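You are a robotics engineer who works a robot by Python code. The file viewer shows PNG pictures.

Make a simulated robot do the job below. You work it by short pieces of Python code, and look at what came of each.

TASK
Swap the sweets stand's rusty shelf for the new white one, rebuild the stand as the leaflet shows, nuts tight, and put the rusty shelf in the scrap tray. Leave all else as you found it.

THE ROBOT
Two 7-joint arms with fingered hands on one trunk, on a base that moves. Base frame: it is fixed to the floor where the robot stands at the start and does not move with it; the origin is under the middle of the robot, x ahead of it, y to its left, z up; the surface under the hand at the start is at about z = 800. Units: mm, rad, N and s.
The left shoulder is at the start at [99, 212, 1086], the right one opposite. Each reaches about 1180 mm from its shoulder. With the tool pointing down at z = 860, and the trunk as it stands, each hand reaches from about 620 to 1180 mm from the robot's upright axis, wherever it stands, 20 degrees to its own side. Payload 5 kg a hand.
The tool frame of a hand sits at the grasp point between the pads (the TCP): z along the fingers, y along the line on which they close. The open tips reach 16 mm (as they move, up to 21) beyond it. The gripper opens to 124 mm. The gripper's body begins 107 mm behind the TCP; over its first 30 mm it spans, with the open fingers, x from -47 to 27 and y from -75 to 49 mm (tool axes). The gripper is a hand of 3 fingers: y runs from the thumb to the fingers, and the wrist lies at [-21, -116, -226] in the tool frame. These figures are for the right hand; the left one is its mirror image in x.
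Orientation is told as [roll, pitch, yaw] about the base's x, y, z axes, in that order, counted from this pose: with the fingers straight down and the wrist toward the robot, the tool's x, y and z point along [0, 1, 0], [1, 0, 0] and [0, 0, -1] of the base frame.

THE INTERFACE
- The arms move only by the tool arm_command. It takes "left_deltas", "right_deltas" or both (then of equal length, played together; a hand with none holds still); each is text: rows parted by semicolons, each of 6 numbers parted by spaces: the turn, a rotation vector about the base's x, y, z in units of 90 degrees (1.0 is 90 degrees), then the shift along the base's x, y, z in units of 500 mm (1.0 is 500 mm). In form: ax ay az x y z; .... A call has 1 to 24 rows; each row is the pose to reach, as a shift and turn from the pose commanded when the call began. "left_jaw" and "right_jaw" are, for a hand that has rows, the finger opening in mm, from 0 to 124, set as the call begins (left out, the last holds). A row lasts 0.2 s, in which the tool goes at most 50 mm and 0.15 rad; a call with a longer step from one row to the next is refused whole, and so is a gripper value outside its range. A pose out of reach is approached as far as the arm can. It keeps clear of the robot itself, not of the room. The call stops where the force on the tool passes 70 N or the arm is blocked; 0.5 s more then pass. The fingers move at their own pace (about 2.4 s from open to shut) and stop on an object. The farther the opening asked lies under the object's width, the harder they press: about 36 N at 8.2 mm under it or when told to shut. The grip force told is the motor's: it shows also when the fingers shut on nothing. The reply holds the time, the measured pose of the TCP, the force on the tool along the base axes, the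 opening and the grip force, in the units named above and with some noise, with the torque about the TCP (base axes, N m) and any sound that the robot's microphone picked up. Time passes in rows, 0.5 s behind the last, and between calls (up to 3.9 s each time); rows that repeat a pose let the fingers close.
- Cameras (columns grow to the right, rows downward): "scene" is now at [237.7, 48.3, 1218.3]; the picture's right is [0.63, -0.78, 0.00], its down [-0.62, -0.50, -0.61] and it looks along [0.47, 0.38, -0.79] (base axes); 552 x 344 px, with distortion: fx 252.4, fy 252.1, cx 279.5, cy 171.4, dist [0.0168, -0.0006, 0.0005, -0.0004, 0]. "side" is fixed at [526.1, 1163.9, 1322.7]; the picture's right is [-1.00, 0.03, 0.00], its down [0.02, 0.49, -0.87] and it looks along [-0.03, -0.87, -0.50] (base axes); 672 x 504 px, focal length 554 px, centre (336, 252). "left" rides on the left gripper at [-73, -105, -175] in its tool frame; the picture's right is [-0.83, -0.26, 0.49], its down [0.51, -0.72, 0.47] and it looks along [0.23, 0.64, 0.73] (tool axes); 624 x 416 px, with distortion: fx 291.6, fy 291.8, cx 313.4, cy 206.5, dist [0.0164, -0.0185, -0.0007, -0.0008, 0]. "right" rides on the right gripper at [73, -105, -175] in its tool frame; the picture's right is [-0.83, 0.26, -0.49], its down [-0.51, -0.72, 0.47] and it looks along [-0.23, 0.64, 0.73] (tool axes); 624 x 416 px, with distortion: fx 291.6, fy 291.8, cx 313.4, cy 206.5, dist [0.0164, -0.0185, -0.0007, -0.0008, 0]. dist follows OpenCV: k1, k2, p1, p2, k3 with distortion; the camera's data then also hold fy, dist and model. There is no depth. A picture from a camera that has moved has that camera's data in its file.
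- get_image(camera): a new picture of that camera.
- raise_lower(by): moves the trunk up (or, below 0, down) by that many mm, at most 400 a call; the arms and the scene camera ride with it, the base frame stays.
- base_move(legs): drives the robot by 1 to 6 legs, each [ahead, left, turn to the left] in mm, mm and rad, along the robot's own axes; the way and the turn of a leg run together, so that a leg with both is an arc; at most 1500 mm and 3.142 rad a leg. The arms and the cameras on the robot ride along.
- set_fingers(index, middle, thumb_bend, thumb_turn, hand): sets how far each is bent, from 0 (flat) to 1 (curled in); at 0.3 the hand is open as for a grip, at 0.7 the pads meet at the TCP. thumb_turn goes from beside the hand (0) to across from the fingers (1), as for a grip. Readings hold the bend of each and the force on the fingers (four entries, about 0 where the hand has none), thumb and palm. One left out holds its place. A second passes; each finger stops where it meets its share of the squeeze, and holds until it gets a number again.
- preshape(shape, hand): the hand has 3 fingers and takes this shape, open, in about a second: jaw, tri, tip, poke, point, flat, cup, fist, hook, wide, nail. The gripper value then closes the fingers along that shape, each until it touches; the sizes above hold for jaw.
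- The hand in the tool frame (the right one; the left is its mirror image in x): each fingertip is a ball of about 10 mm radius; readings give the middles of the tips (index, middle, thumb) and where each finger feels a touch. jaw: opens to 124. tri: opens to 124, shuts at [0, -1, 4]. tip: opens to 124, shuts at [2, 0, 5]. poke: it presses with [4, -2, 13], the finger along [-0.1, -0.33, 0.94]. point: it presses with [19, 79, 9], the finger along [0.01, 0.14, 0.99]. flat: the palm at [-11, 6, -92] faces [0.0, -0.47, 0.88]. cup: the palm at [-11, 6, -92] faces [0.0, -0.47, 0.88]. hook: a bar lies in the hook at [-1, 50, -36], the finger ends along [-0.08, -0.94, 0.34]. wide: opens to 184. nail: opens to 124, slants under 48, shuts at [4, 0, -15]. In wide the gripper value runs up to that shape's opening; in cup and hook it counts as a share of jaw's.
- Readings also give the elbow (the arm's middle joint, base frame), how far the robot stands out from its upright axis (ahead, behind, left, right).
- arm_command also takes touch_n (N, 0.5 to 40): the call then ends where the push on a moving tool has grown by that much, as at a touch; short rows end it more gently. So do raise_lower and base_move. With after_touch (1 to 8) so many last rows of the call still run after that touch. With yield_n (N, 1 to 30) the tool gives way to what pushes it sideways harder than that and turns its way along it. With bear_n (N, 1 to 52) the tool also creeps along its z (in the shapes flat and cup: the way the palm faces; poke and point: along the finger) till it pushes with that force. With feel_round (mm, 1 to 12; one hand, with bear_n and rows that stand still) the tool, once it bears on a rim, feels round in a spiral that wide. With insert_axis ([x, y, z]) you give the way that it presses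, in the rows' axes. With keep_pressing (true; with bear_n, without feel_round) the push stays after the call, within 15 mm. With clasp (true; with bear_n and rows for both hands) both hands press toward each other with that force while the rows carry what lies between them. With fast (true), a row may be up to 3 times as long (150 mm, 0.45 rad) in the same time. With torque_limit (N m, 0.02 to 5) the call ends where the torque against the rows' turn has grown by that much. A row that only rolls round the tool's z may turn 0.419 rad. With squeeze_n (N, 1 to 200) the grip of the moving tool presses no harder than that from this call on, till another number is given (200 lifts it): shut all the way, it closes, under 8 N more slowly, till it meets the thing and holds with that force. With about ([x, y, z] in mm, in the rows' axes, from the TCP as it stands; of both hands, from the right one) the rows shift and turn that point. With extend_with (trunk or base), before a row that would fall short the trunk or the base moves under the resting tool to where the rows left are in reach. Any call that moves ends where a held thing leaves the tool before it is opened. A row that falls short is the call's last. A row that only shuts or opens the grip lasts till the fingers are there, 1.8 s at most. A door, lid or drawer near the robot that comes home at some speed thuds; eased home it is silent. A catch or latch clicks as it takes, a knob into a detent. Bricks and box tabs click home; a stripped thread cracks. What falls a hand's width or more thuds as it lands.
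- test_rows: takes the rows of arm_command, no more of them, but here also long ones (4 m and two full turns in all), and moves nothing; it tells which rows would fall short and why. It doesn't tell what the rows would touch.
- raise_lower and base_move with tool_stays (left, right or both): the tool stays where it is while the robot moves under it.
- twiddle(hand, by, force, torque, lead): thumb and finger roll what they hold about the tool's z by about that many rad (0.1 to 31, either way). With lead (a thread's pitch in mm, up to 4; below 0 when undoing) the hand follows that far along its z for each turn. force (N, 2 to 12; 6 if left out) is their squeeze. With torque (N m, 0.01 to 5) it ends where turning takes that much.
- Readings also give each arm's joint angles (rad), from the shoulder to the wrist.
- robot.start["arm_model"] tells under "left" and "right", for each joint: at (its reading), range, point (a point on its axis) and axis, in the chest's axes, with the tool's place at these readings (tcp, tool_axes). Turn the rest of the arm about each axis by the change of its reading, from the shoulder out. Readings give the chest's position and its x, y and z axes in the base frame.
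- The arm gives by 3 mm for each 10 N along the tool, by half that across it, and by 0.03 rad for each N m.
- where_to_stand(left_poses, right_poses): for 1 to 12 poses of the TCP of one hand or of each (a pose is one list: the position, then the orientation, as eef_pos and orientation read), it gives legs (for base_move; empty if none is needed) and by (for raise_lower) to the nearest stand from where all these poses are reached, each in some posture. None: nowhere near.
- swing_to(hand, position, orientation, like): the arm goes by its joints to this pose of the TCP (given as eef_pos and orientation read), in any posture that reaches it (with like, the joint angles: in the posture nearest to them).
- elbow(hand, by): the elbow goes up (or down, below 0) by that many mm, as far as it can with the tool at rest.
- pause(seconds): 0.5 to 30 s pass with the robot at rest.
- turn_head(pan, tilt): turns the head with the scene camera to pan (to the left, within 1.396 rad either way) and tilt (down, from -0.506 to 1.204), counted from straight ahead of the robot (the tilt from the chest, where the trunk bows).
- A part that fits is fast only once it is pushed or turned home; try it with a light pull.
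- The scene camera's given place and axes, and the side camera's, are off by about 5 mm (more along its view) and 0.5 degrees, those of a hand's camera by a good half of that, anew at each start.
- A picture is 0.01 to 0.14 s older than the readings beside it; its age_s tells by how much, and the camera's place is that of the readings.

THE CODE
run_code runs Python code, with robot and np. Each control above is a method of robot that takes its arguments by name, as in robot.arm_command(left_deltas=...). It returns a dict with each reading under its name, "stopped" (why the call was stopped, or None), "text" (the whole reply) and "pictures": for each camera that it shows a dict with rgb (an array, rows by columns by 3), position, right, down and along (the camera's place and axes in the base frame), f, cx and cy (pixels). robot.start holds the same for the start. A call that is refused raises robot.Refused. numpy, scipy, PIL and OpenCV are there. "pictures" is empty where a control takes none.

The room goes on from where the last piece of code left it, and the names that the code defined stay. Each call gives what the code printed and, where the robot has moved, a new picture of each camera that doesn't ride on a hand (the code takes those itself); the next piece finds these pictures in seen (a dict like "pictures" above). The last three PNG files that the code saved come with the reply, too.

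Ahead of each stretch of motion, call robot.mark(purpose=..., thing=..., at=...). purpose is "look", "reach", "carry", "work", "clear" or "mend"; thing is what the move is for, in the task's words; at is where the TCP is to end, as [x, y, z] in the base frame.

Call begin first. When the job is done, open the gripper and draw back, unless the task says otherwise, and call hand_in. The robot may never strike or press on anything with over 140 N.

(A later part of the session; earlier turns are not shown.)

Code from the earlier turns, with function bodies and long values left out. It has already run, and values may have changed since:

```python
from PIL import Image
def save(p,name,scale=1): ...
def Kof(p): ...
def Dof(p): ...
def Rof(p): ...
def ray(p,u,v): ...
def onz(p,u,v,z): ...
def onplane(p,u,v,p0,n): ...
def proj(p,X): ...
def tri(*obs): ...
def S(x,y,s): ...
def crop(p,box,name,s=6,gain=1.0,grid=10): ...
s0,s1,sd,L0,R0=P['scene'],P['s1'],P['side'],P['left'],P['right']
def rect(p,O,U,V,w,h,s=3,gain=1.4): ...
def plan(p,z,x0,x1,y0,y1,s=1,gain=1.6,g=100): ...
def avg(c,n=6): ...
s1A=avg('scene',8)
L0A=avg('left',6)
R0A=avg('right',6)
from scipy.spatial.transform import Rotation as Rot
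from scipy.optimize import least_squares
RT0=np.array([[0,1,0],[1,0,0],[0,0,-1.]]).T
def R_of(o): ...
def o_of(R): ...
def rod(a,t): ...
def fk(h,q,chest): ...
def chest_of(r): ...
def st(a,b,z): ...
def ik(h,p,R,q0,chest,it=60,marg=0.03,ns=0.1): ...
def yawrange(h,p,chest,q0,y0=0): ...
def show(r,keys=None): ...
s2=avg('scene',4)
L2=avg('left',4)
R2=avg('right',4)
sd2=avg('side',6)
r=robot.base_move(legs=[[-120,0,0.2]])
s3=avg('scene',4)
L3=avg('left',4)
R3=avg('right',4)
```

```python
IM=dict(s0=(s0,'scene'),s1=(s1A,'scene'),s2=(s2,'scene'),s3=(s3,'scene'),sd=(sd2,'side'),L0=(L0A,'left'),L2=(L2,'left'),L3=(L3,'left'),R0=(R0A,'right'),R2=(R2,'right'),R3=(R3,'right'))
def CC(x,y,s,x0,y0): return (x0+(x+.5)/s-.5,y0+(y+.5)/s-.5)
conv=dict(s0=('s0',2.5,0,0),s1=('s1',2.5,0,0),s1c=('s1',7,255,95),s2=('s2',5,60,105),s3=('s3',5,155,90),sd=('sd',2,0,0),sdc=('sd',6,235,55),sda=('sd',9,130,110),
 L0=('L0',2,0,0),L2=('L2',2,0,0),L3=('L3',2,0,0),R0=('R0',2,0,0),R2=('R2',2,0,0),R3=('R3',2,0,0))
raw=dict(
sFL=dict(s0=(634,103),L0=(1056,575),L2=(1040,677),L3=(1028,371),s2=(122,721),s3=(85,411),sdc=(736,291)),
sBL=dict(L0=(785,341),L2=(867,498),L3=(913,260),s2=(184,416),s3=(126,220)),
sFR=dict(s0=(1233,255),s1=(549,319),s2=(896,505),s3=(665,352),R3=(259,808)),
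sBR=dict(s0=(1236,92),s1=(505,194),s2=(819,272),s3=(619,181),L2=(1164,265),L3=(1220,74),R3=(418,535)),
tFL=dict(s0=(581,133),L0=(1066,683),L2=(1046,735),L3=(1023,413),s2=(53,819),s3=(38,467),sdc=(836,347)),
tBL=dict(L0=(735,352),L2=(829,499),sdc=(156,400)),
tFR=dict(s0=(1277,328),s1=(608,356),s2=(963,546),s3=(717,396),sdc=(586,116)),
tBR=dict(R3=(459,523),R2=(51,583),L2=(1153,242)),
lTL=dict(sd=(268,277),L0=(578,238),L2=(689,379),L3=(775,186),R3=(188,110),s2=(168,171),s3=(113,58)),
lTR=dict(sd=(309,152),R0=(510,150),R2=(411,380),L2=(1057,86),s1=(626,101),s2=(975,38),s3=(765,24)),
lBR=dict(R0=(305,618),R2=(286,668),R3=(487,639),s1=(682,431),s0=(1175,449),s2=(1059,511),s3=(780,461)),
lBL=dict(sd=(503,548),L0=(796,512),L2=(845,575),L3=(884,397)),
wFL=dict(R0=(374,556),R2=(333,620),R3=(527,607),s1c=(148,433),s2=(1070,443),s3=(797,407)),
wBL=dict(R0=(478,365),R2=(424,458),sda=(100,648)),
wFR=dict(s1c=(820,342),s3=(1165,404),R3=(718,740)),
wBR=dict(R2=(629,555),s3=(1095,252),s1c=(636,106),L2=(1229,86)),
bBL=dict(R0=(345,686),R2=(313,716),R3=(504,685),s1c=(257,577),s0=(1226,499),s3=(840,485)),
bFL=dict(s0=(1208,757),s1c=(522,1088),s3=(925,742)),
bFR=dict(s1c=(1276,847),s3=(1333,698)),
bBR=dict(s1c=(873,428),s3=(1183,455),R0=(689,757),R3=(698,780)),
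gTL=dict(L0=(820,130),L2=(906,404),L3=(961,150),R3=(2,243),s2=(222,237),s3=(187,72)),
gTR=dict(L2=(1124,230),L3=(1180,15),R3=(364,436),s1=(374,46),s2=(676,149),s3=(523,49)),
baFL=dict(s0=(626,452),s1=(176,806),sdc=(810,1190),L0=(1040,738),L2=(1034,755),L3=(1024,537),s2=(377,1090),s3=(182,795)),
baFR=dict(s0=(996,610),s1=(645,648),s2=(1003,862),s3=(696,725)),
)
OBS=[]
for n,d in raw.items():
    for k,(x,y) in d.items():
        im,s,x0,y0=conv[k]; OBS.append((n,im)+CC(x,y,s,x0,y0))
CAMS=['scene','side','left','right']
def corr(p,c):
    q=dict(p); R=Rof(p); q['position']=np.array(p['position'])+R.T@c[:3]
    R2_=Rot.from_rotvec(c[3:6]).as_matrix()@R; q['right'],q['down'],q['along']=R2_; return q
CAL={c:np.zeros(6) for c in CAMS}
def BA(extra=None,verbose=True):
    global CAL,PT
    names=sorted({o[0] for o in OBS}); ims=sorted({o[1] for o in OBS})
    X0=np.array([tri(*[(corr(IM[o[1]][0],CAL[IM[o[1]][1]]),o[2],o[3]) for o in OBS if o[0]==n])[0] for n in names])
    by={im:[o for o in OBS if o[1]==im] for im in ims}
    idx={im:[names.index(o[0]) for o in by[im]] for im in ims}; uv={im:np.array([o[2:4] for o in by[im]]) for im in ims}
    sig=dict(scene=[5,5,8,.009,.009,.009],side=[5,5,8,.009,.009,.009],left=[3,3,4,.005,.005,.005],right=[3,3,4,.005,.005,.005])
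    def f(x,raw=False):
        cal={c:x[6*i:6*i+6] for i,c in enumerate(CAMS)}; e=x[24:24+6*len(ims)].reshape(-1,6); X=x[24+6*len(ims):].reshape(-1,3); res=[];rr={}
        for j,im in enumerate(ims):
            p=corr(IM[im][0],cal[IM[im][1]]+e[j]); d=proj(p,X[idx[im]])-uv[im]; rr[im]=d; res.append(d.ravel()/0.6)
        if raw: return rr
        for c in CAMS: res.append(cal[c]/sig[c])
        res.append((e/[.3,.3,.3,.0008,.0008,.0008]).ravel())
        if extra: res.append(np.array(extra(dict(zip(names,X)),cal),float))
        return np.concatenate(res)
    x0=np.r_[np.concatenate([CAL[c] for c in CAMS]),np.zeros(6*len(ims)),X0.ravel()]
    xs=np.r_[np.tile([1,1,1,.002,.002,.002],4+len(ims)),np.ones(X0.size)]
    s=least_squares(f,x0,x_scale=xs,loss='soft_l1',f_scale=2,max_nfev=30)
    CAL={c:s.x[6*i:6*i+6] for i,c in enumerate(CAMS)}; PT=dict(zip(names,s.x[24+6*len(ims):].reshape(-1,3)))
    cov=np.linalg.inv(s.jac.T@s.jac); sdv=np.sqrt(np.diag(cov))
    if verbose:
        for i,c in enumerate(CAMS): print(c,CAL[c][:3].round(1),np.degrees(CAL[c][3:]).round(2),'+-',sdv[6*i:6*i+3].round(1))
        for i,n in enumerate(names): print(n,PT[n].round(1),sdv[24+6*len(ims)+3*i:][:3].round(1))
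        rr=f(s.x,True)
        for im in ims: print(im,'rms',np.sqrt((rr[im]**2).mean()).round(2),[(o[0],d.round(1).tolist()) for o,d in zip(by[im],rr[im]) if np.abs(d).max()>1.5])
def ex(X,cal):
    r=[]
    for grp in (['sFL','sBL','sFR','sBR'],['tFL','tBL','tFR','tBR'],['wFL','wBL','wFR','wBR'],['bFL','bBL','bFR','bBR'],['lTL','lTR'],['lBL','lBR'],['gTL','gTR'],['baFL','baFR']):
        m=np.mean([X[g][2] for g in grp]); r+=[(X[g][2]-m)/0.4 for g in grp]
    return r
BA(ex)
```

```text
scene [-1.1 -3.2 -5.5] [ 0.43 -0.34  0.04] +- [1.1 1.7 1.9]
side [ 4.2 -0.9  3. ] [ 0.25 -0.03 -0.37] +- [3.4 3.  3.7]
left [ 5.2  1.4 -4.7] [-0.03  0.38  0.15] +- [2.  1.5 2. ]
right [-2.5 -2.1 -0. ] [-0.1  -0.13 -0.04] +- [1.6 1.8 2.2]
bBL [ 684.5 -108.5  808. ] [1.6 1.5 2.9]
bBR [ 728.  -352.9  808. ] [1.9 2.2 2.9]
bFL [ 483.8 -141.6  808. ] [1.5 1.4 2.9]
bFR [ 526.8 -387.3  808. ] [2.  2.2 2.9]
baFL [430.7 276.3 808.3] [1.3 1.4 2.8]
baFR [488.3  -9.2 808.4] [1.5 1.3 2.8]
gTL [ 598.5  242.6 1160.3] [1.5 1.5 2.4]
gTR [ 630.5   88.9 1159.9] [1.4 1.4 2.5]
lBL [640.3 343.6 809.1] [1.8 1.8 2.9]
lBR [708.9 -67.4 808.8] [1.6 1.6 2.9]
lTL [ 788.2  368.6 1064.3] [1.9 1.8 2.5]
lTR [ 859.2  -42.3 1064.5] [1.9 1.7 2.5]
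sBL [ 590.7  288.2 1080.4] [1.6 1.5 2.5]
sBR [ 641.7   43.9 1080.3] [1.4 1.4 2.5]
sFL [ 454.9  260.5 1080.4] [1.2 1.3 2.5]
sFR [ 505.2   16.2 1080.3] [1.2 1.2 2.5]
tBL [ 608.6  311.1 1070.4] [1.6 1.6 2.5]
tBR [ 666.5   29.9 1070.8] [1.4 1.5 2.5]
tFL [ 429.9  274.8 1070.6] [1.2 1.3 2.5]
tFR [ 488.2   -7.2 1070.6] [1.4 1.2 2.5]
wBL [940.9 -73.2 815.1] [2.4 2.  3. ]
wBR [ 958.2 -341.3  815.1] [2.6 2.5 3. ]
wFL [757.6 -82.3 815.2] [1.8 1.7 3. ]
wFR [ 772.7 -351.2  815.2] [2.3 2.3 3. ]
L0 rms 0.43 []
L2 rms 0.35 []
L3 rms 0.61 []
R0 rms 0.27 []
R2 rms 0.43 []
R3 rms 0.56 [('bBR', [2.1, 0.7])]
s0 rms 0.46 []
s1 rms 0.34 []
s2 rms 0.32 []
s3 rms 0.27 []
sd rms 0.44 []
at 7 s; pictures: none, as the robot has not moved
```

```python
from scipy.spatial.transform import Slerp
ST=r
def upd(r):
    global ST; ST=r; return r
def pose(h): return np.array(ST[h+'_eef_pos'],float),R_of(ST[h+'_orientation'])
def fmt(rows): return '; '.join(' '.join('%.5f'%v for v in row) for row in rows)
def row(dp,dR=None):
    rv=np.zeros(3) if dR is None else (Rot.from_matrix(dR).as_rotvec() if np.shape(dR)==(3,3) else np.array(dR))
    return np.r_[rv/(np.pi/2),np.array(dp)/500]
def dense(p0,R0,wps,v,w,rad=25):
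    P_=[p0];Rs=[R0]
    for p,R in wps:
        p=np.array(p,float); R=Rs[-1] if R is None else R
        pa,Ra=P_[-1],Rs[-1]; rv=Rot.from_matrix(R@Ra.T).as_rotvec()
        n=max(2,int(max(np.linalg.norm(p-pa)/v,np.linalg.norm(rv)/w)*20))
        for t in np.linspace(0,1,n+1)[1:]:
            P_.append(pa+(p-pa)*t); Rs.append(Rot.from_rotvec(rv*t).as_matrix()@Ra)
    P_=np.array(P_); k=int(rad/v*20)
    if k>1 and len(wps)>1:
        Q=P_.copy()
        for i in range(len(P_)):
            j=min(k,i,len(P_)-1-i); Q[i]=P_[i-j:i+j+1].mean(0)
        P_=Q
    return P_,Rs
def prof(n):
    v=np.ones(n)
    if n>=4: v[0]=.5; v[-1]=.35; v[-2]=.75
    return np.cumsum(v)/v.sum()
def mk(paths,v=44,w=0.135,rad=25,hold=0,nmin=1):
    D={h:dense(*pose(h),wps,v,w,rad) for h,wps in paths.items()}
    L=max((len(d[0])-1)/20 for d in D.values()); n=max(nmin,int(np.ceil(L+(1.4 if L>2.6 else 0))))
    out={}
    for h,(P_,Rs) in D.items():
        p0,R0_=pose(h); rows=[]
        for t in prof(n):
            x=t*(len(P_)-1); i=min(int(x),len(P_)-2); f=x-i
            Ri=Rot.from_rotvec(f*Rot.from_matrix(Rs[i+1]@Rs[i].T).as_rotvec()).as_matrix()@Rs[i]
            rows.append((P_[i]*(1-f)+P_[i+1]*f,Ri))
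        out[h]=rows+[rows[-1]]*hold
    return out
def torows(h,ps,base=None):
    p0,R0_=base if base is not None else pose(h)
    return [row(p-p0,R@R0_.T) for p,R in ps]
def test(paths,**kw):
    out=mk(paths,**kw); a={}
    for h,ps in out.items():
        k=int(np.ceil(len(ps)/24)); ps=ps[::-1][::k][::-1]; a[h+'_deltas']=fmt(torows(h,ps))
    t=robot.test_rows(**a)['text']; print(t); return t
def go(paths,jaw=None,v=44,w=0.135,rad=25,hold=0,nmin=1,quiet=False,**kw):
    out=mk(paths,v,w,rad,hold,nmin); n=len(next(iter(out.values()))); k=int(np.ceil(n/24)); m=int(np.ceil(n/k))
    base={h:pose(h) for h in out}
    for c in range(k):
        a={h+'_deltas':fmt(torows(h,ps[c*m:(c+1)*m],base[h])) for h,ps in out.items()}
        if jaw and c==0: a.update({h+'_jaw':j for h,j in jaw.items()})
        r=upd(robot.arm_command(**a,**kw))
        base={h:ps[min((c+1)*m,n)-1] for h,ps in out.items()}
        if r['stopped']: break
    if not quiet: show(r,list(out))
    return r
def cam(c,n=3):
    p=avg(c,n); q=corr(p,CAL[c]); q['raw']=p; return q
def Rz(y): return R_of([0,0,y])
psi=np.radians(11.7); A_=np.array([np.cos(psi),np.sin(psi),0]); B_=np.array([-np.sin(psi),np.cos(psi),0]); C=np.array([548.1,152.2,0.]); Z=np.array([0,0,1.])
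def ab(p): d=np.array(p)-C; return np.array([d@A_,d@B_,p[2]]).round(1)
print(ab(PT['gTL']),ab(PT['gTR']))
tgt=st(71,0,1195)
test({'right':[(tgt,Rz(psi))]})
robot.mark(purpose='reach',thing='the sign',at=list(st(71,0,1135)))
r=go({'right':[(st(66,-40,1235),Rz(psi)),(tgt,Rz(psi))]},jaw={'right':45})
R4=cam('right'); save(R4,'a.png',2); print(r['right_fingertips'])
```

```text
[  67.7   78.3 1160.3] [  67.8  -78.7 1159.9]
every row is in reach
right fingertips at the last pose, as now bent (base frame): [[685.0, 189.0, 1193.0], [691.0, 164.0, 1192.0], [546.0, 151.0, 1195.0]]
t 8.4 stopped: None
right pos [617.9, 164.5, 1197.6] ori [-0.002, -0.001, 0.203] F [0.6, 0.2, -0.5] M [0.01, 0.04, -0.01] w 43.3 gf 0.0 q [1.85, 0.419, -1.107, 1.777, 0.901, -1.768, 1.121] elb [452.9, -280.5, 1240.6]
["right joints allow a turn about the tool's z of: [2.269, -3.665]"]
[[7.7, 28.5, 3.2], [-14.4, 30.7, 4.3], [-0.2, -29.6, 2.8]]
at 8 s; pictures: scene, side, a.png
```

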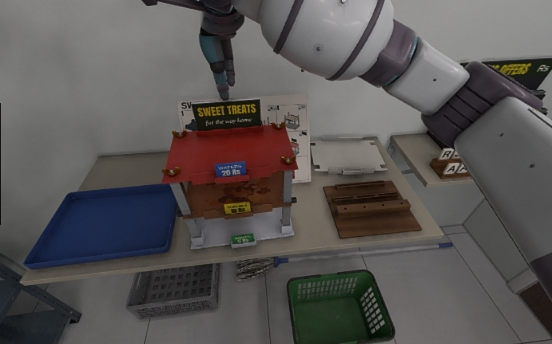

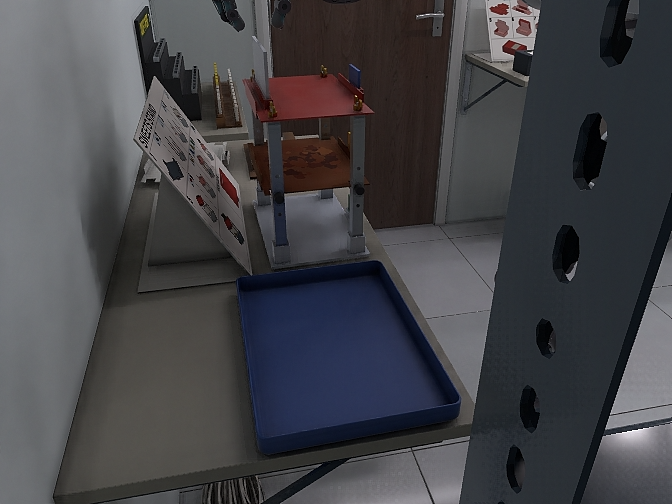

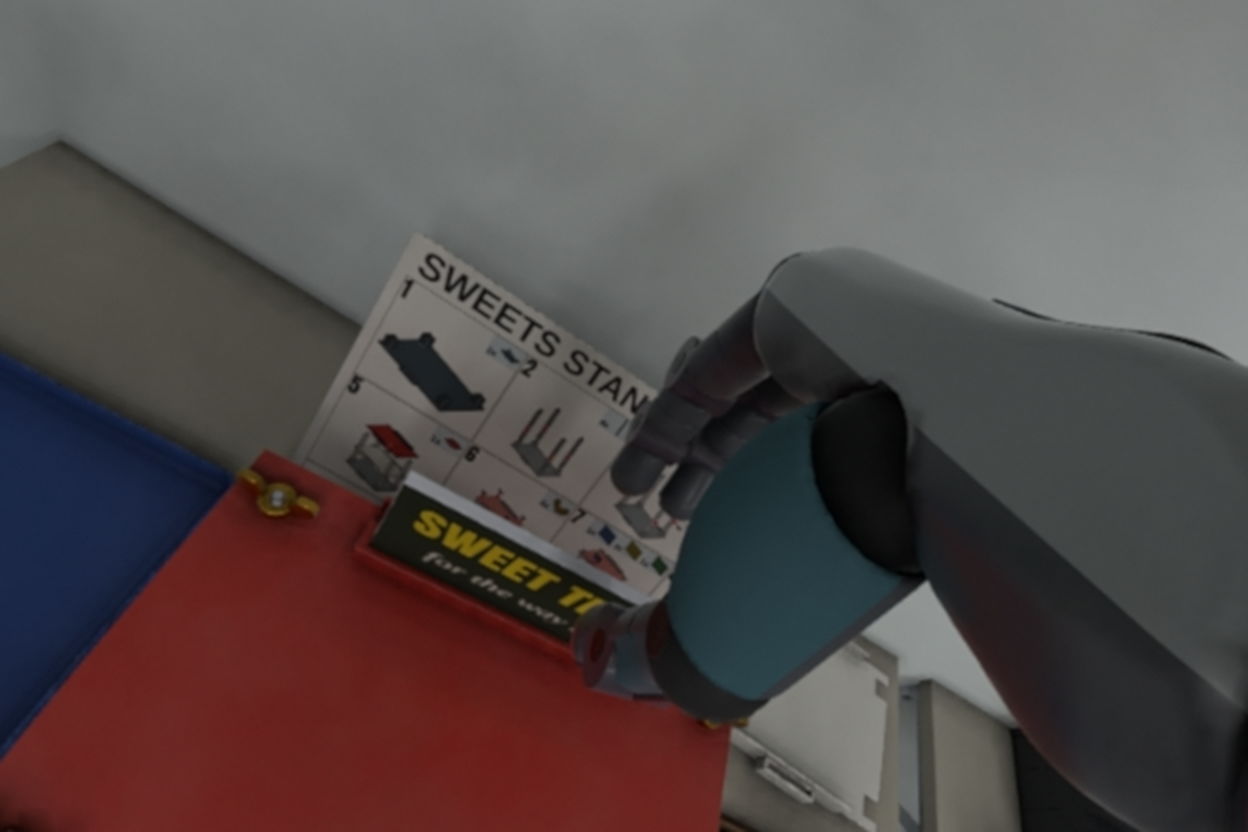

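```python
def addim(name,p,c,pts,s=2,x0=0,y0=0):
    IM[name]=(p.get('raw',p),c)
    for n,(x,y) in pts.items(): OBS.append((n,name)+CC(x,y,s,x0,y0))
addim('R4',R4,'right',dict(sBL=(277,497),tBL=(266,449),lTL=(418,233),gTL=(405,484)))
BA(ex)
def K(n): return corr(IM[n][0],CAL[IM[n][1]])
print(R4['raw']['position'], pose('right')[0]+pose('right')[1]@np.array([73,-105,-175]))
print(ab(onz(K('R4'),*S(405,484,2),1160)),ab(onz(K('R4'),*S(412,472,2),1160)),ab(onz(K('R4'),*S(607,590,2),1160)),ab(onz(K('R4'),*S(612,578,2),1160)))
ims=[plan(K(n),822,560,760,-380,-100,2.4,1.8,g=20) for n in ('R0','R2','s1','s3')]
Image.fromarray(np.vstack([np.hstack(ims[:2]),np.hstack(ims[2:])])).save('a.png')
```

```text
scene [-1.1 -3.  -5.5] [ 0.42 -0.3   0.08] +- [1.1 1.7 1.9]
side [4.9 0.1 1.4] [ 0.26  0.02 -0.35] +- [3.1 3.  3.6]
left [ 4.5  2.1 -4.4] [-0.02  0.38  0.2 ] +- [1.9 1.4 2. ]
right [-1.7 -3.2  0.6] [-0.09 -0.    0.09] +- [1.5 1.7 2.1]
bBL [ 685.2 -108.4  807.1] [1.5 1.5 2.9]
bBR [ 729.4 -353.3  807. ] [1.8 2.2 2.9]
bFL [ 484.3 -141.7  807. ] [1.4 1.4 2.9]
bFR [ 527.6 -387.7  807.1] [1.9 2.1 2.9]
baFL [430.8 277.  807.4] [1.3 1.4 2.7]
baFR [488.7  -8.9 807.4] [1.5 1.3 2.8]
gTL [ 598.6  243.5 1159.8] [1.4 1.4 2.4]
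gTR [ 631.2   89.4 1159.4] [1.4 1.4 2.4]
lBL [640.6 344.6 808.3] [1.7 1.7 2.8]
lBR [709.5 -67.1 808. ] [1.6 1.5 2.8]
lTL [ 788.6  369.7 1063.9] [1.8 1.7 2.5]
lTR [ 860.3  -41.8 1064.1] [1.7 1.7 2.5]
sBL [ 591.2  289.3 1079.8] [1.4 1.4 2.5]
sBR [ 642.4   44.4 1079.7] [1.4 1.4 2.5]
sFL [ 455.   261.3 1079.8] [1.2 1.3 2.5]
sFR [ 505.8   16.4 1079.7] [1.2 1.2 2.5]
tBL [ 608.7  312.5 1070. ] [1.4 1.5 2.5]
tBR [ 667.3   30.2 1070.3] [1.3 1.4 2.5]
tFL [ 429.9  275.7 1070. ] [1.2 1.3 2.5]
tFR [ 488.5   -7.  1070.1] [1.4 1.2 2.5]
wBL [941.8 -72.4 814.2] [2.3 2.  3. ]
wBR [ 959.7 -341.1  814.3] [2.5 2.4 3. ]
wFL [758.3 -82.  814.3] [1.7 1.6 3. ]
wFR [ 774.  -351.1  814.3] [2.2 2.3 3. ]
L0 rms 0.54 [('gTL', [1.5, 0.2])]
L2 rms 0.33 []
L3 rms 0.62 []
R0 rms 0.29 []
R2 rms 0.42 []
R3 rms 0.61 [('bBR', [2.2, 0.7])]
R4 rms 0.43 []
s0 rms 0.45 []
s1 rms 0.35 []
s2 rms 0.3 []
s3 rms 0.29 []
sd rms 0.43 []
[ 499.5  215.7 1373.1] [ 500.09687769  215.13955185 1372.34856269]
[  67.    79.6 1160. ] [  72.6   79.8 1160. ] [  66.7  -10.6 1160. ] [  72.4  -11.2 1160. ]
at 8 s; pictures: a.png
```

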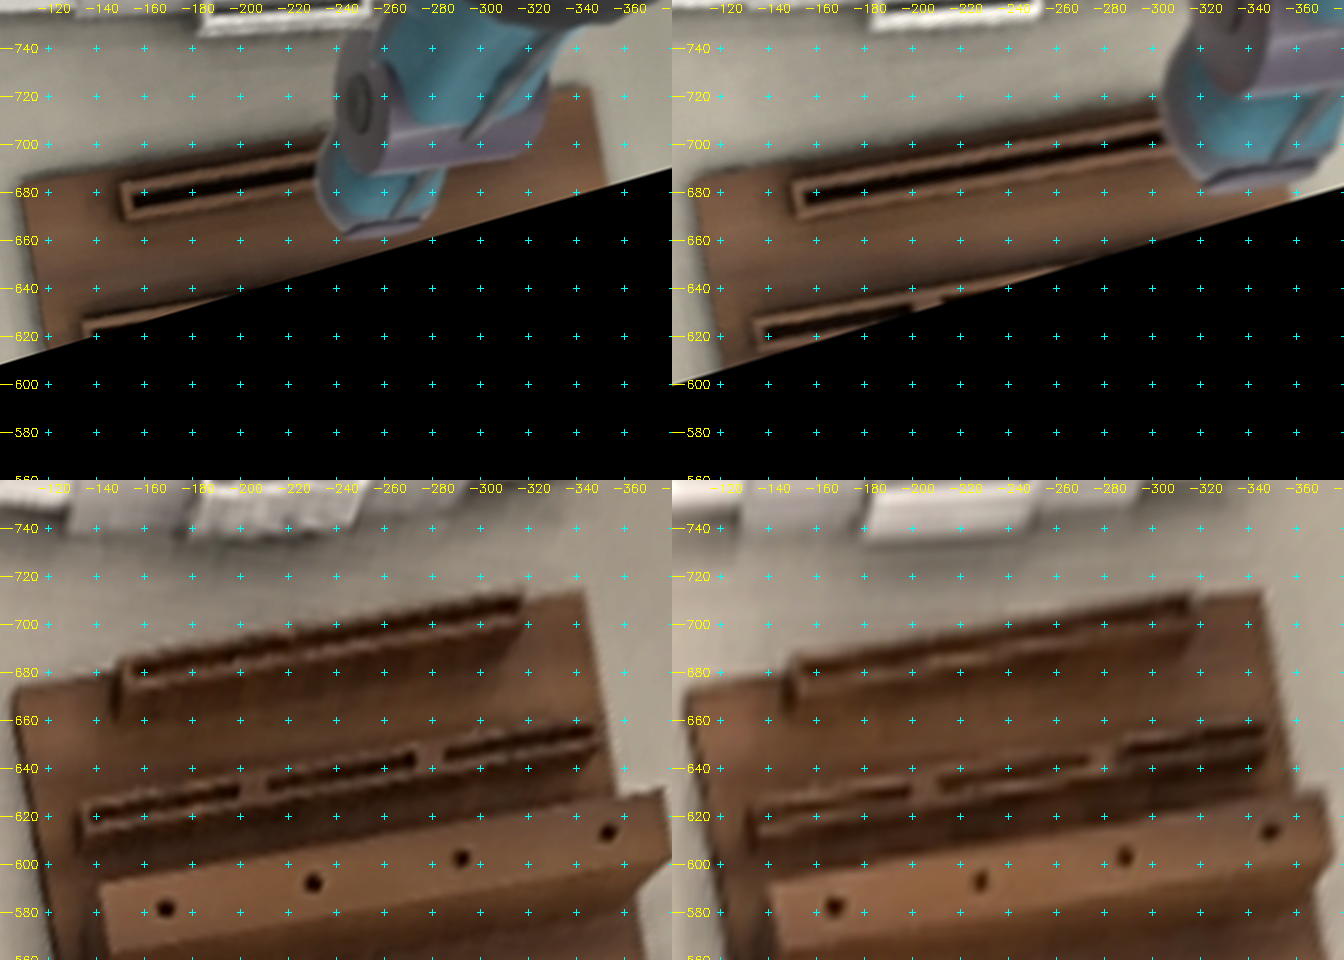

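```python
C=(PT['sFL']+PT['sFR']+PT['sBL']+PT['sBR'])/4; C[2]=0; print(C)
def close(h,jaw=0,n=2,**kw):
    r=upd(robot.arm_command(**{h+'_deltas':fmt([np.zeros(6)]*n),h+'_jaw':jaw},**kw)); show(r,[h]); print(r[h+'_fingertips'],r[h+'_finger forces']); return r
r=go({'right':[(st(69.5,0,1141),Rz(psi))]},jaw={'right':26},v=25)
r=close('right',0,1,squeeze_n=16)
R5=cam('right'); save(R5,'a.png',2)
```

```text
[548.60610925 152.84548196   0.        ]
t 9.6 stopped: None
right pos [615.5, 169.4, 1140.4] ori [-0.002, -0.001, 0.203] F [0.3, -0.2, -0.3] M [-0.01, 0.02, 0.02] w 25.0 gf 0.0 q [1.78, 0.435, -1.152, 1.806, 0.84, -1.716, 1.15] elb [450.3, -284.8, 1210.6]
["right joints allow a turn about the tool's z of: [2.269, -3.84]"]
t 10.9 stopped: None
right pos [615.6, 169.3, 1140.9] ori [0.0, -0.001, 0.203] F [0.2, 0.3, 1.1] M [0.07, 0.0, -0.04] w 0.0 gf 15.8 q [1.78, 0.435, -1.15, 1.806, 0.841, -1.716, 1.152] elb [450.3, -284.8, 1210.6]
["right joints allow a turn about the tool's z of: [2.269, -3.84]"]
[[8.8, 8.7, 5.1], [-15.2, 10.3, 4.4], [-0.3, -13.3, 3.3]] [7.5, 1.9, 0.0, 0.1, 8.9, 0.1]
at 11 s; pictures: scene, side, a.png
```

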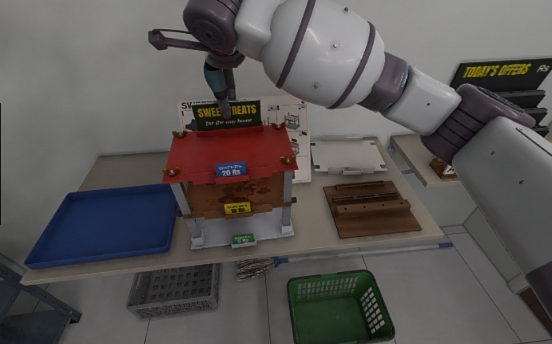

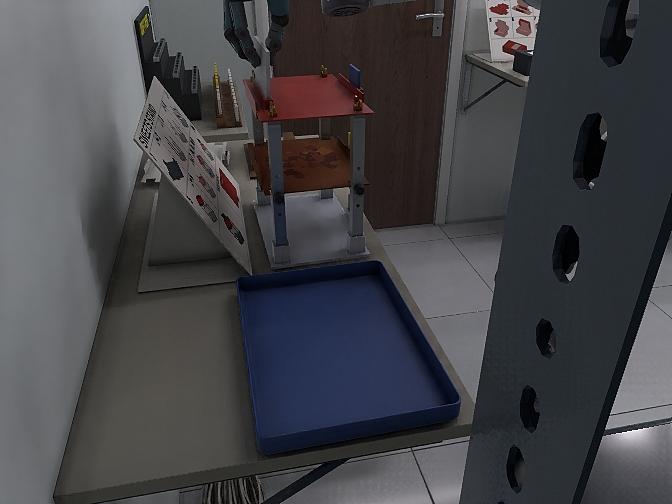

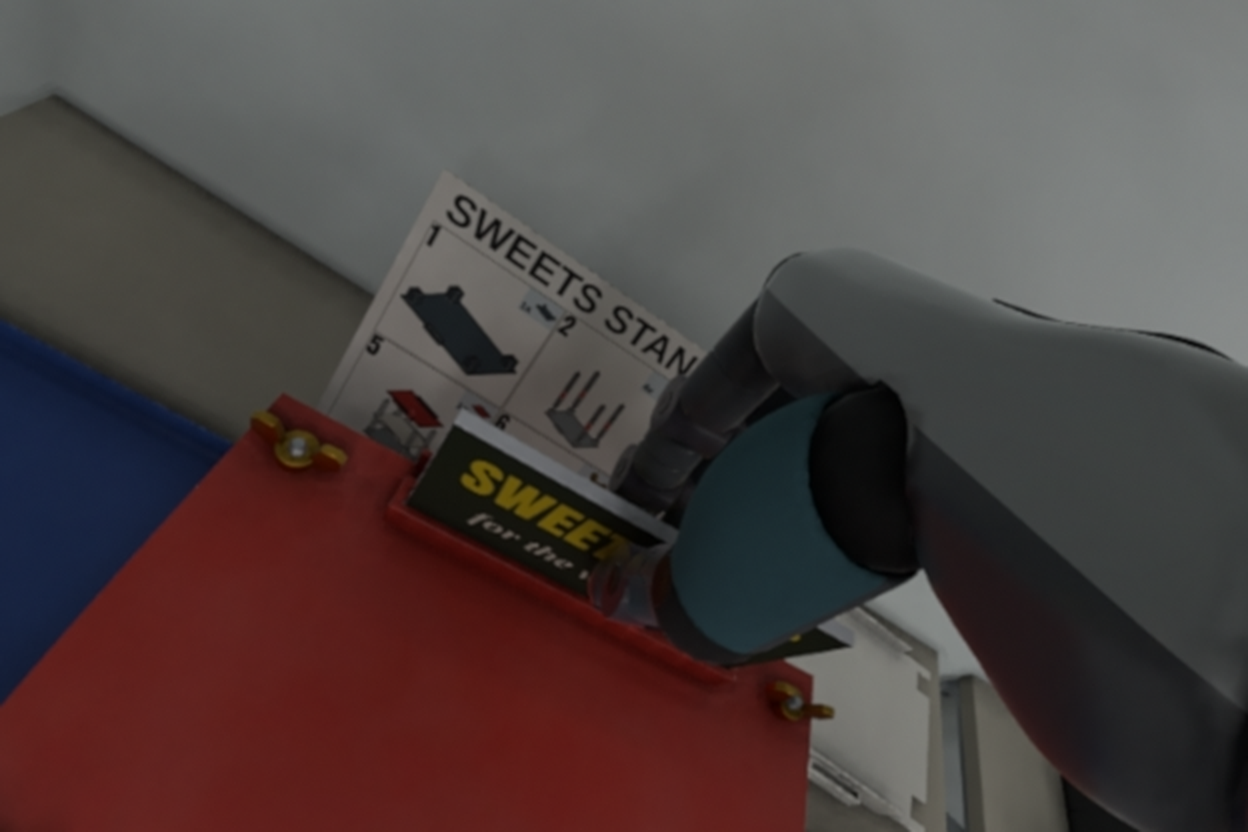

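```python
addim('R5',R5,'right',dict(sBL=(297,449),tBL=(283,393),lTL=(447,170),sBR=(794,704),tBR=(813,675)))
SIGN_GRIP=pose('right'); 
yb=np.radians(10.3)
robot.mark(purpose='carry',thing='the sign',at=[692,-232,878])
p0=pose('right')[0]
r=go({'right':[(p0+[0,0,24],Rz(psi))]},v=12,touch_n=6)
```

```text
t 12.2 stopped: None
right pos [615.8, 170.0, 1162.7] ori [0.0, -0.001, 0.203] F [-0.3, 0.0, -0.8] M [0.0, -0.01, -0.01] w 0.0 gf 16.1 q [1.806, 0.424, -1.129, 1.794, 0.862, -1.74, 1.138] elb [451.9, -284.3, 1222.6]
["right joints allow a turn about the tool's z of: [2.269, -3.665]"]
at 12 s; pictures: scene, side
```

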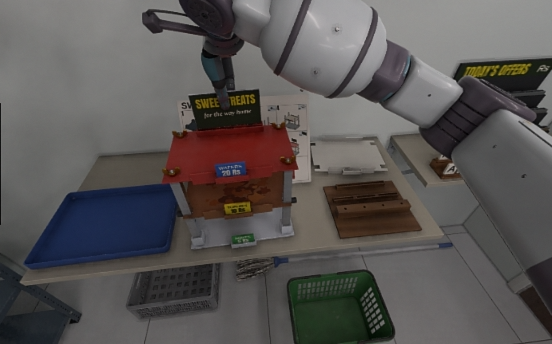

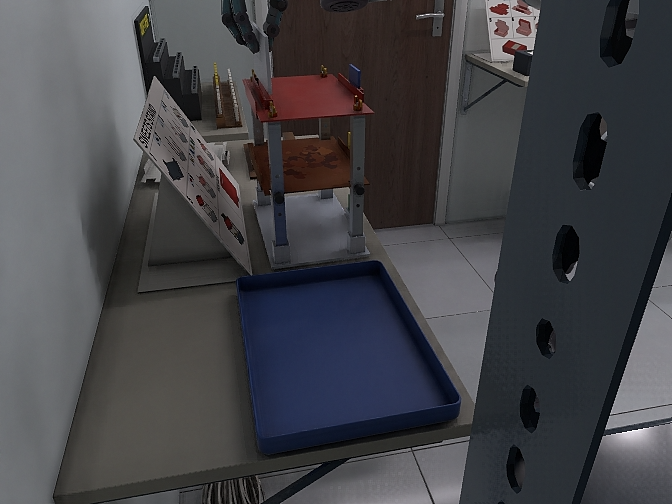

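```python
path={'right':[(st(68,0,1195),None),(st(62,-300,1190),None),([692,-232,1050],Rz(yb)),([692,-232,910],Rz(yb))]}
test(path)
r=go(path,rad=40)
R6=cam('right'); save(R6,'a.png',2); s6=cam('scene')
crop(s6,(310,120,420,240),'b.png',8,1.5)
```

```text
every row is in reach
right fingertips at the last pose, as now bent (base frame): [[698.0, -224.0, 905.0], [705.0, -248.0, 907.0], [680.0, -236.0, 907.0]]
t 15.9 stopped: None
right pos [692.7, -233.2, 912.7] ori [0.005, 0.009, 0.183] F [-0.7, -0.1, -1.1] M [0.0, -0.01, -0.03] w 0.0 gf 16.2 q [1.312, 1.115, -1.038, 1.812, 0.871, -1.065, 0.754] elb [259.4, -577.0, 1150.7]
["right joints allow a turn about the tool's z of: [2.269, -3.491]"]
at 16 s; pictures: scene, side, a.png, b.png
```

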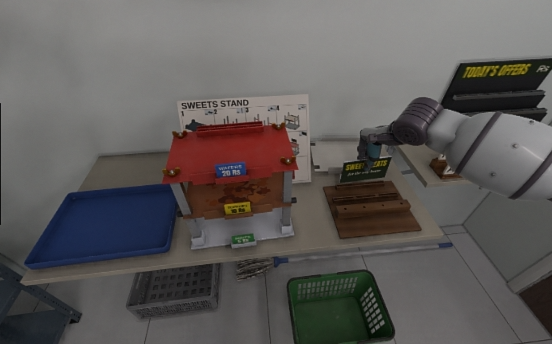

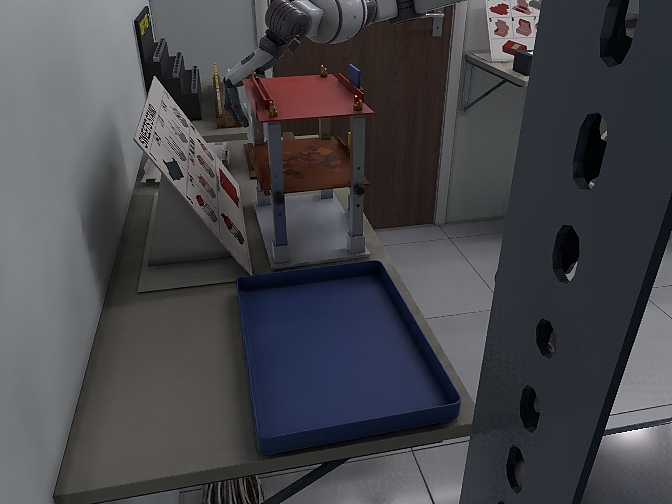

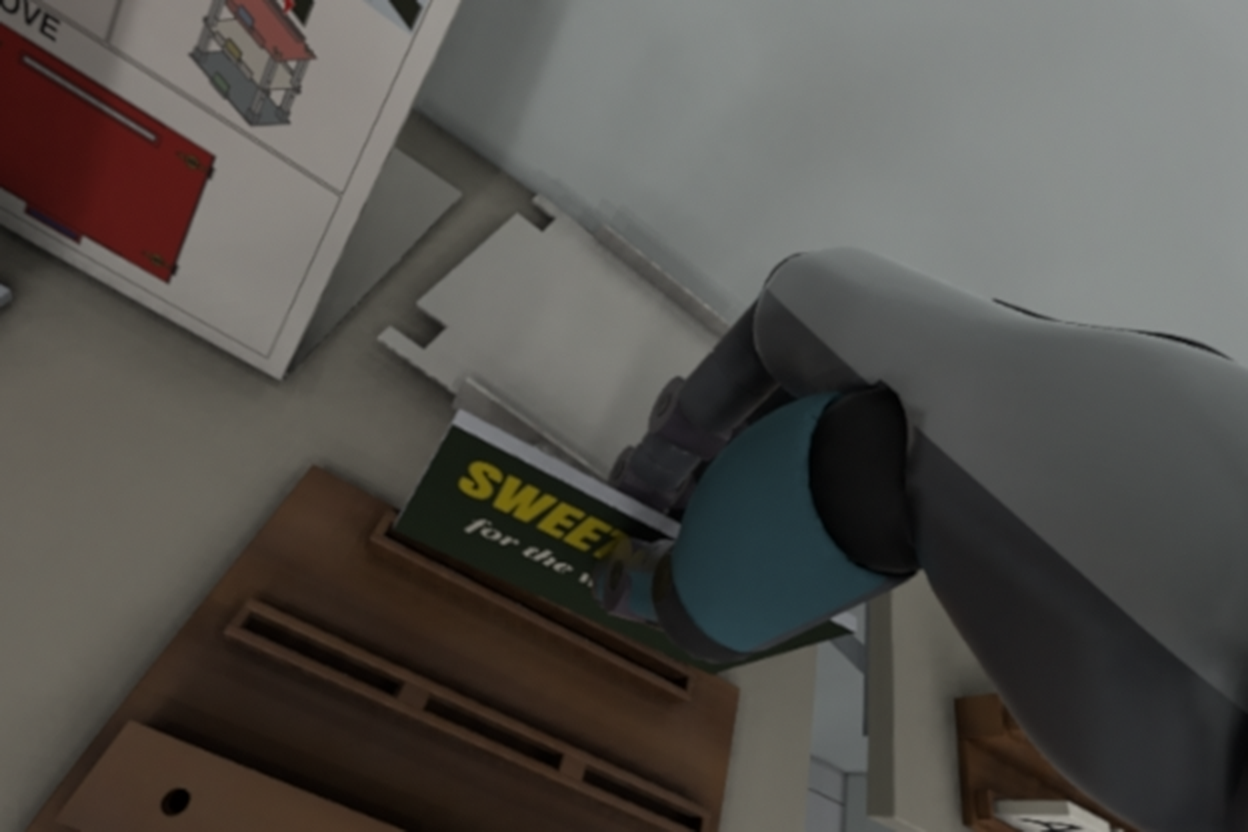

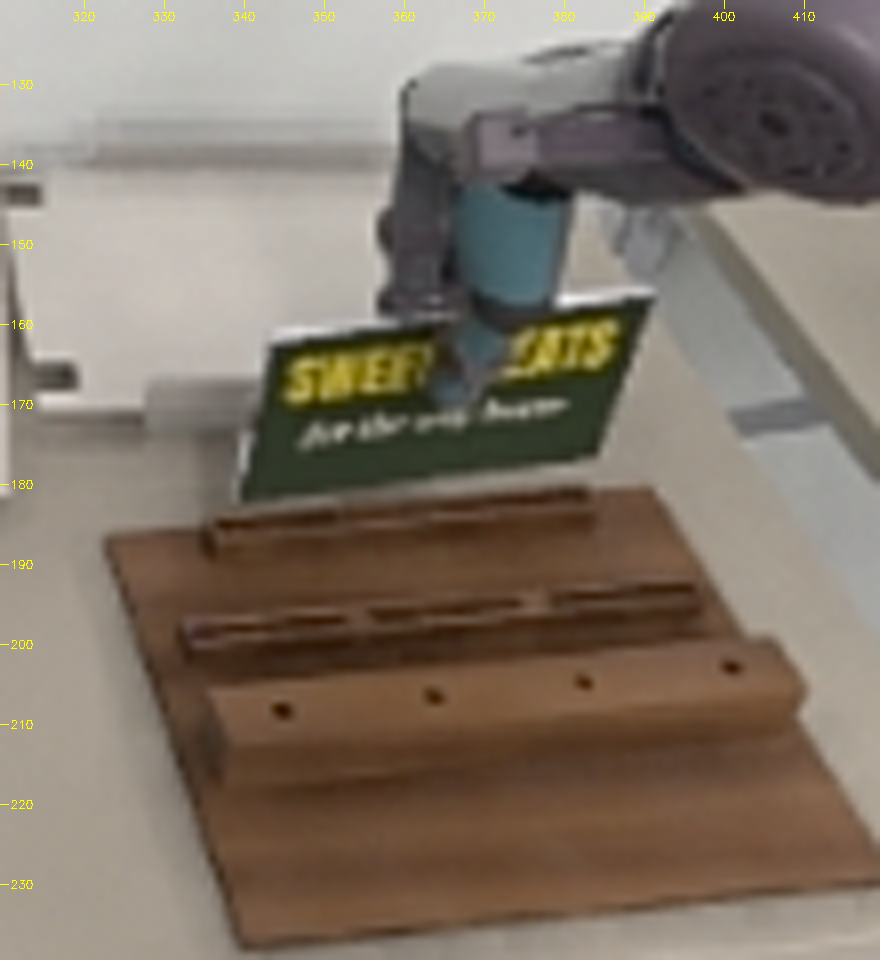

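```python
addim('R6',R6,'right',dict(bBL=(314,465),bBR=(739,688),lBR=(281,379),wFL=(376,338),wBL=(541,194),hFL=(371,538),hFR=(689,699),cFL=(224,633),cBL=(250,599),h1=(176,801)))
for n,im,x,y in (('hFL','R0',403,741),('hFL','R2',352,754),('cBL','R2',298,807)): OBS.append((n,im)+S(x,y,2))
for n,x,y in (('hFL',386,556),('hFR',824,455),('cFL',381,694),('cBL',372,672),('h1',520,761)): OBS.append((n,'s1')+CC(x,y,7,255,95))
OBS.append(('h1','s3')+CC(952,594,5,155,90))
BA(ex)
R6=K('R6'); s6=corr(s6['raw'],CAL['scene'])
for n,a,b in (('TL',(453,424),(270,345)),('TR',(853,632),(653,297)),('BL',(393,527),(241,501)),('BR',(713,671),(600,455))):
    print(n,tri((R6,*S(*a,2)),(s6,*CC(*b,8,310,120))))
crop(R6,(175,190,435,360),'a.png',5,2.2)
```

```text
scene [-1.5 -3.5 -5.7] [ 0.45 -0.27  0.16] +- [1.1 1.8 1.9]
side [6.4 0.2 1.7] [ 0.24  0.07 -0.29] +- [2.9 2.9 3.3]
left [ 4.1  2.4 -4.6] [0.04 0.37 0.28] +- [1.9 1.4 2. ]
right [-2.8 -4.4  1.7] [-0.06  0.07  0.26] +- [1.4 1.7 2.1]
bBL [ 686.  -107.6  807.3] [1.2 1.3 2.7]
bBR [ 730.2 -353.   807.2] [1.5 1.7 2.8]
bFL [ 484.6 -141.4  807.3] [1.3 1.3 2.8]
bFR [ 528.3 -387.6  807.3] [1.8 2.  2.8]
baFL [430.2 277.1 807.9] [1.1 1.3 2.7]
baFR [488.5  -8.6 807.9] [1.4 1.2 2.8]
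cBL [ 626.6 -132.6  819.7] [1.2 1.3 3.2]
cFL [ 613.1 -134.9  822. ] [1.2 1.3 3.4]
gTL [ 598.5  244.1 1159.8] [1.1 1.3 2.5]
gTR [ 631.1   90.2 1159.5] [1.2 1.3 2.5]
h1 [ 569.5 -162.8  838. ] [1.  1.3 2.9]
hFL [ 669.8 -150.4  825.3] [1.2 1.3 3.1]
hFR [ 699.1 -317.3  825.2] [2.4 2.7 4.7]
lBL [639.9 345.  808.3] [1.5 1.6 2.7]
lBR [709.8 -66.5 808. ] [1.3 1.4 2.7]
lTL [ 787.7  370.4 1063.9] [1.5 1.6 2.5]
lTR [ 859.8  -40.6 1064.2] [1.4 1.5 2.5]
sBL [ 590.4  289.7 1080.1] [1.2 1.3 2.5]
sBR [ 641.9   45.  1080.2] [1.2 1.3 2.5]
sFL [ 454.6  261.7 1080.2] [1.  1.2 2.5]
sFR [ 506.2   17.  1080. ] [1.1 1.2 2.5]
tBL [ 608.1  313.2 1070.5] [1.2 1.4 2.5]
tBR [ 667.4   30.8 1070.8] [1.1 1.3 2.5]
tFL [ 429.5  276.  1070.5] [1.  1.2 2.5]
tFR [ 488.5   -6.4 1070.6] [1.3 1.1 2.5]
wBL [941.2 -70.5 815.2] [1.8 1.7 2.8]
wBR [ 959.5 -339.4  815.1] [2.  2.1 2.8]
wFL [757.6 -80.8 815.1] [1.3 1.4 2.7]
wFR [ 774.3 -349.9  815.1] [1.8 2.  2.8]
L0 rms 0.52 []
L2 rms 0.34 []
L3 rms 0.61 []
R0 rms 0.46 []
R2 rms 0.33 []
R3 rms 0.72 [('bBR', [2.5, 1.0])]
R4 rms 0.54 []
R5 rms 0.43 []
R6 rms 0.38 []
s0 rms 0.46 []
s1 rms 0.37 []
s2 rms 0.32 []
s3 rms 0.26 []
sd rms 0.47 []
TL (array([ 675. , -155.5,  931.3]), [0.3, 0.3])
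TR (array([ 707. , -309.3,  935.9]), [0.3, 0.3])
BL (array([ 669.9, -157.1,  849.7]), [0.6, 0.6])
BR (array([ 708.2, -313.9,  846.5]), [0.7, 0.7])
at 16 s; pictures: a.png
```

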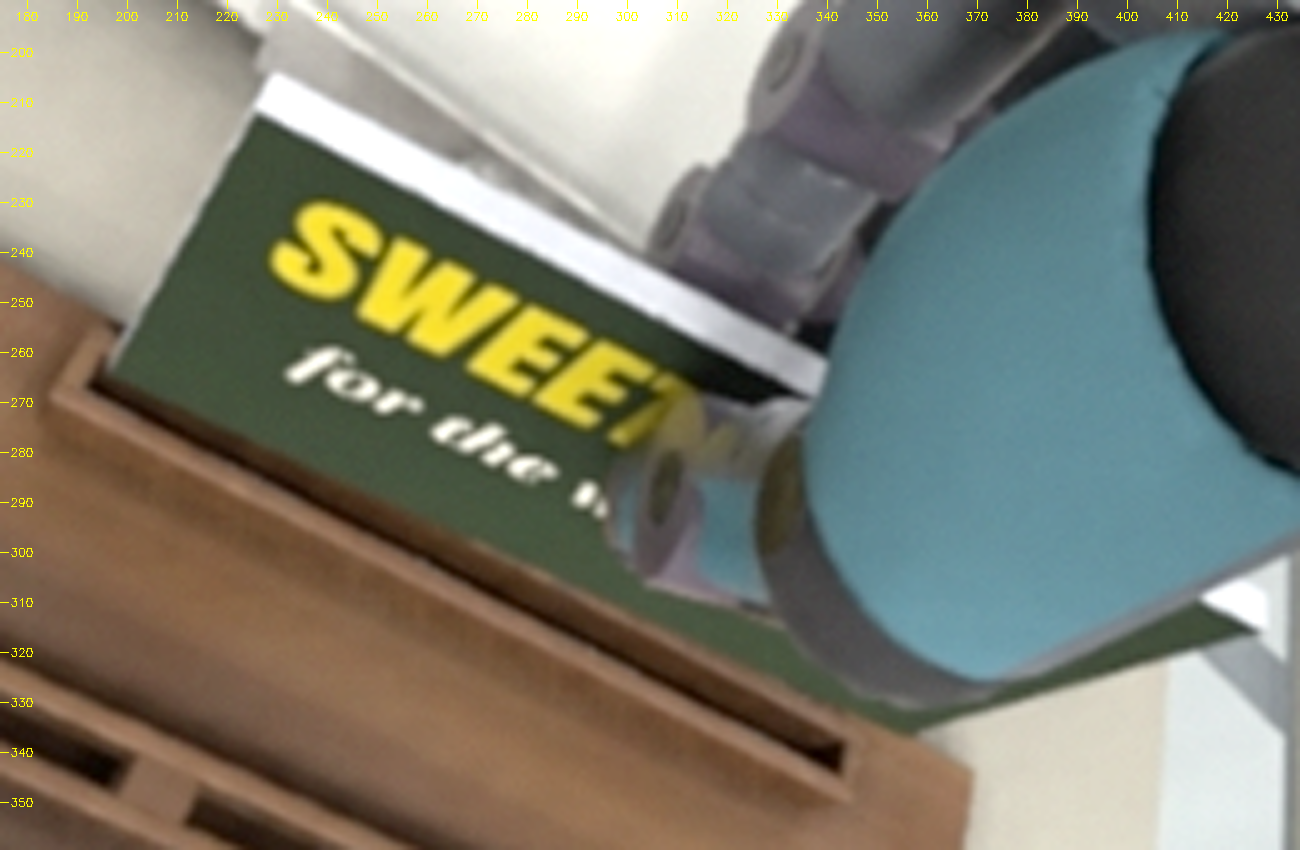

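```python
def fitrigid(model,obs,p0,R0_,par0=(),extra=None,sig=0.5):
    # model(par)->dict name->xyz ; obs: list (cam,name,u,v[,w])
    def f(x,raw=False):
        R=Rot.from_rotvec(x[3:6]/100).as_matrix()@R0_; M=model(x[6:]); res=[]
        for o in obs: res+=list((proj(o[0],x[:3]+R@np.array(M[o[1]]))[0]-o[2:4])/(o[4] if len(o)>4 else sig))
        if extra: res+=list(extra(x[:3],R,x[6:]))
        return np.array(res)
    s=least_squares(f,np.r_[p0,0,0,0,par0]); x=s.x
    R=Rot.from_rotvec(x[3:6]/100).as_matrix()@R0_
    try: sd_=np.sqrt(np.diag(np.linalg.inv(s.jac.T@s.jac)))
    except Exception: sd_=np.zeros(len(x))
    print('p',x[:3].round(1),'rpy deg',Rot.from_matrix(R).as_euler('xyz',degrees=True).round(2),'par',x[6:].round(1),'sd',sd_.round(2),'res',s.fun.round(1))
    return x[:3],R,x[6:]
def Yaw(y): return Rot.from_euler('z',y).as_matrix()
def tips(h,r=None):
    r=r or ST; return np.array(r[h+'_eef_pos'])+np.array(r[h+'_fingertips'])@R_of(r[h+'_orientation']).T
def signmodel(par):
    W,H=par; return dict(TL=[-3,W/2,H],TR=[-3,-W/2,H],BL=[-3,W/2,0],BR=[-3,-W/2,0],TLb=[3,W/2,H])
c5=lambda x,y: CC(x,y,5,175,190)
obs=[(R6,'TL')+c5(254,112),(R6,'TR')+c5(1262,632),(R6,'BL')+c5(108,372),(R6,'BR')+c5(912,735),(R6,'TLb')+c5(273,71)]
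obs+=[(s6,n)+CC(*b,8,310,120) for n,b in (('TL',(270,345)),('TR',(653,297)),('BL',(241,501)),('BR',(600,455)))]
T=tips('right'); mid=(T[0]+T[2])/2
ps,Rs_,par=fitrigid(signmodel,obs,[690,-235,846],Yaw(yb),(158,88),lambda p,R,par:[(mid-p)@R[:,0]/0.7,(par[0]-158)/1.5])
print('bottom ends',ps+Rs_[:,1]*79,ps-Rs_[:,1]*79)
for q in ((52,393),(852,800),(90,385),(843,772),(97,322),(868,718),(846,738)): print(onz(R6,*c5(*q),825).round(1))
```

```text
p [ 689.5 -233.2  851.7] rpy deg [-0.62  2.05 12.55] par [157.5  84.8] sd [0.61 0.36 1.31 0.44 0.64 0.35 0.84 1.  ] res [-0.6 -0.4  0.2 -0.3 -0.1 -0.5 -0.3  0.9  0.2  1.2  0.6 -1.   0.3 -0.6
 -0.2 -0.5 -0.6 -0.7 -1.1 -0.3]
bottom ends [ 672.2740884  -156.05666218  850.85472579] [ 706.65704555 -310.26074998  852.56105595]
[ 670.3 -150.5  825. ]
[ 699.5 -318.8  825. ]
[ 675.2 -154.4  825. ]
[ 703.  -314.9  825. ]
[ 684.7 -147.8  825. ]
[ 715.5 -315.9  825. ]
[ 709.1 -312.9  825. ]
at 16 s; pictures: none, as the robot has not moved
```

```python
def inhand(h,p,R):
    hp,hR=pose(h); return hR.T@(p-hp),hR.T@R
def handfor(ih,p,R):
    hR=R@ih[1].T; return np.array(p,float)-hR@ih[0],hR
IH=inhand('right',ps,Rs_); print(IH[0],Rot.from_matrix(IH[1]@RT0).as_euler('xyz',degrees=True))
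SLOT=np.array([692.5,-233.2,825]); ys=np.radians(10.1)
r=go({'right':[handfor(IH,SLOT+[0,0,4],Yaw(ys))]},v=10,hold=1)
def objpose(h,ih):
    hp,hR=pose(h); return hp+hR@ih[0],hR@ih[1]
p,R=objpose('right',IH); print(p,Rot.from_matrix(R).as_euler('xyz',degrees=True))
R7=cam('right'); crop(R7,(175,190,435,360),'a.png',5,2.2)
```

```text
[ 0.32410991 -2.62386028 61.02057807] [ 1.54055368 -0.92380278 -2.07901902]
t 16.7 stopped: None
right pos [692.2, -233.6, 891.0] ori [0.013, -0.031, 0.142] F [0.1, -0.7, 0.0] M [0.0, 0.0, 0.01] w 0.0 gf 15.9 q [1.26, 1.121, -1.035, 1.822, 0.784, -1.016, 0.841] elb [250.2, -581.3, 1142.0]
["right joints allow a turn about the tool's z of: [2.269, -3.491]"]
[ 691.31768022 -232.59745035  829.9367783 ] [-0.24378139 -0.26148063 10.20931584]
at 17 s; pictures: scene, side, a.png
```

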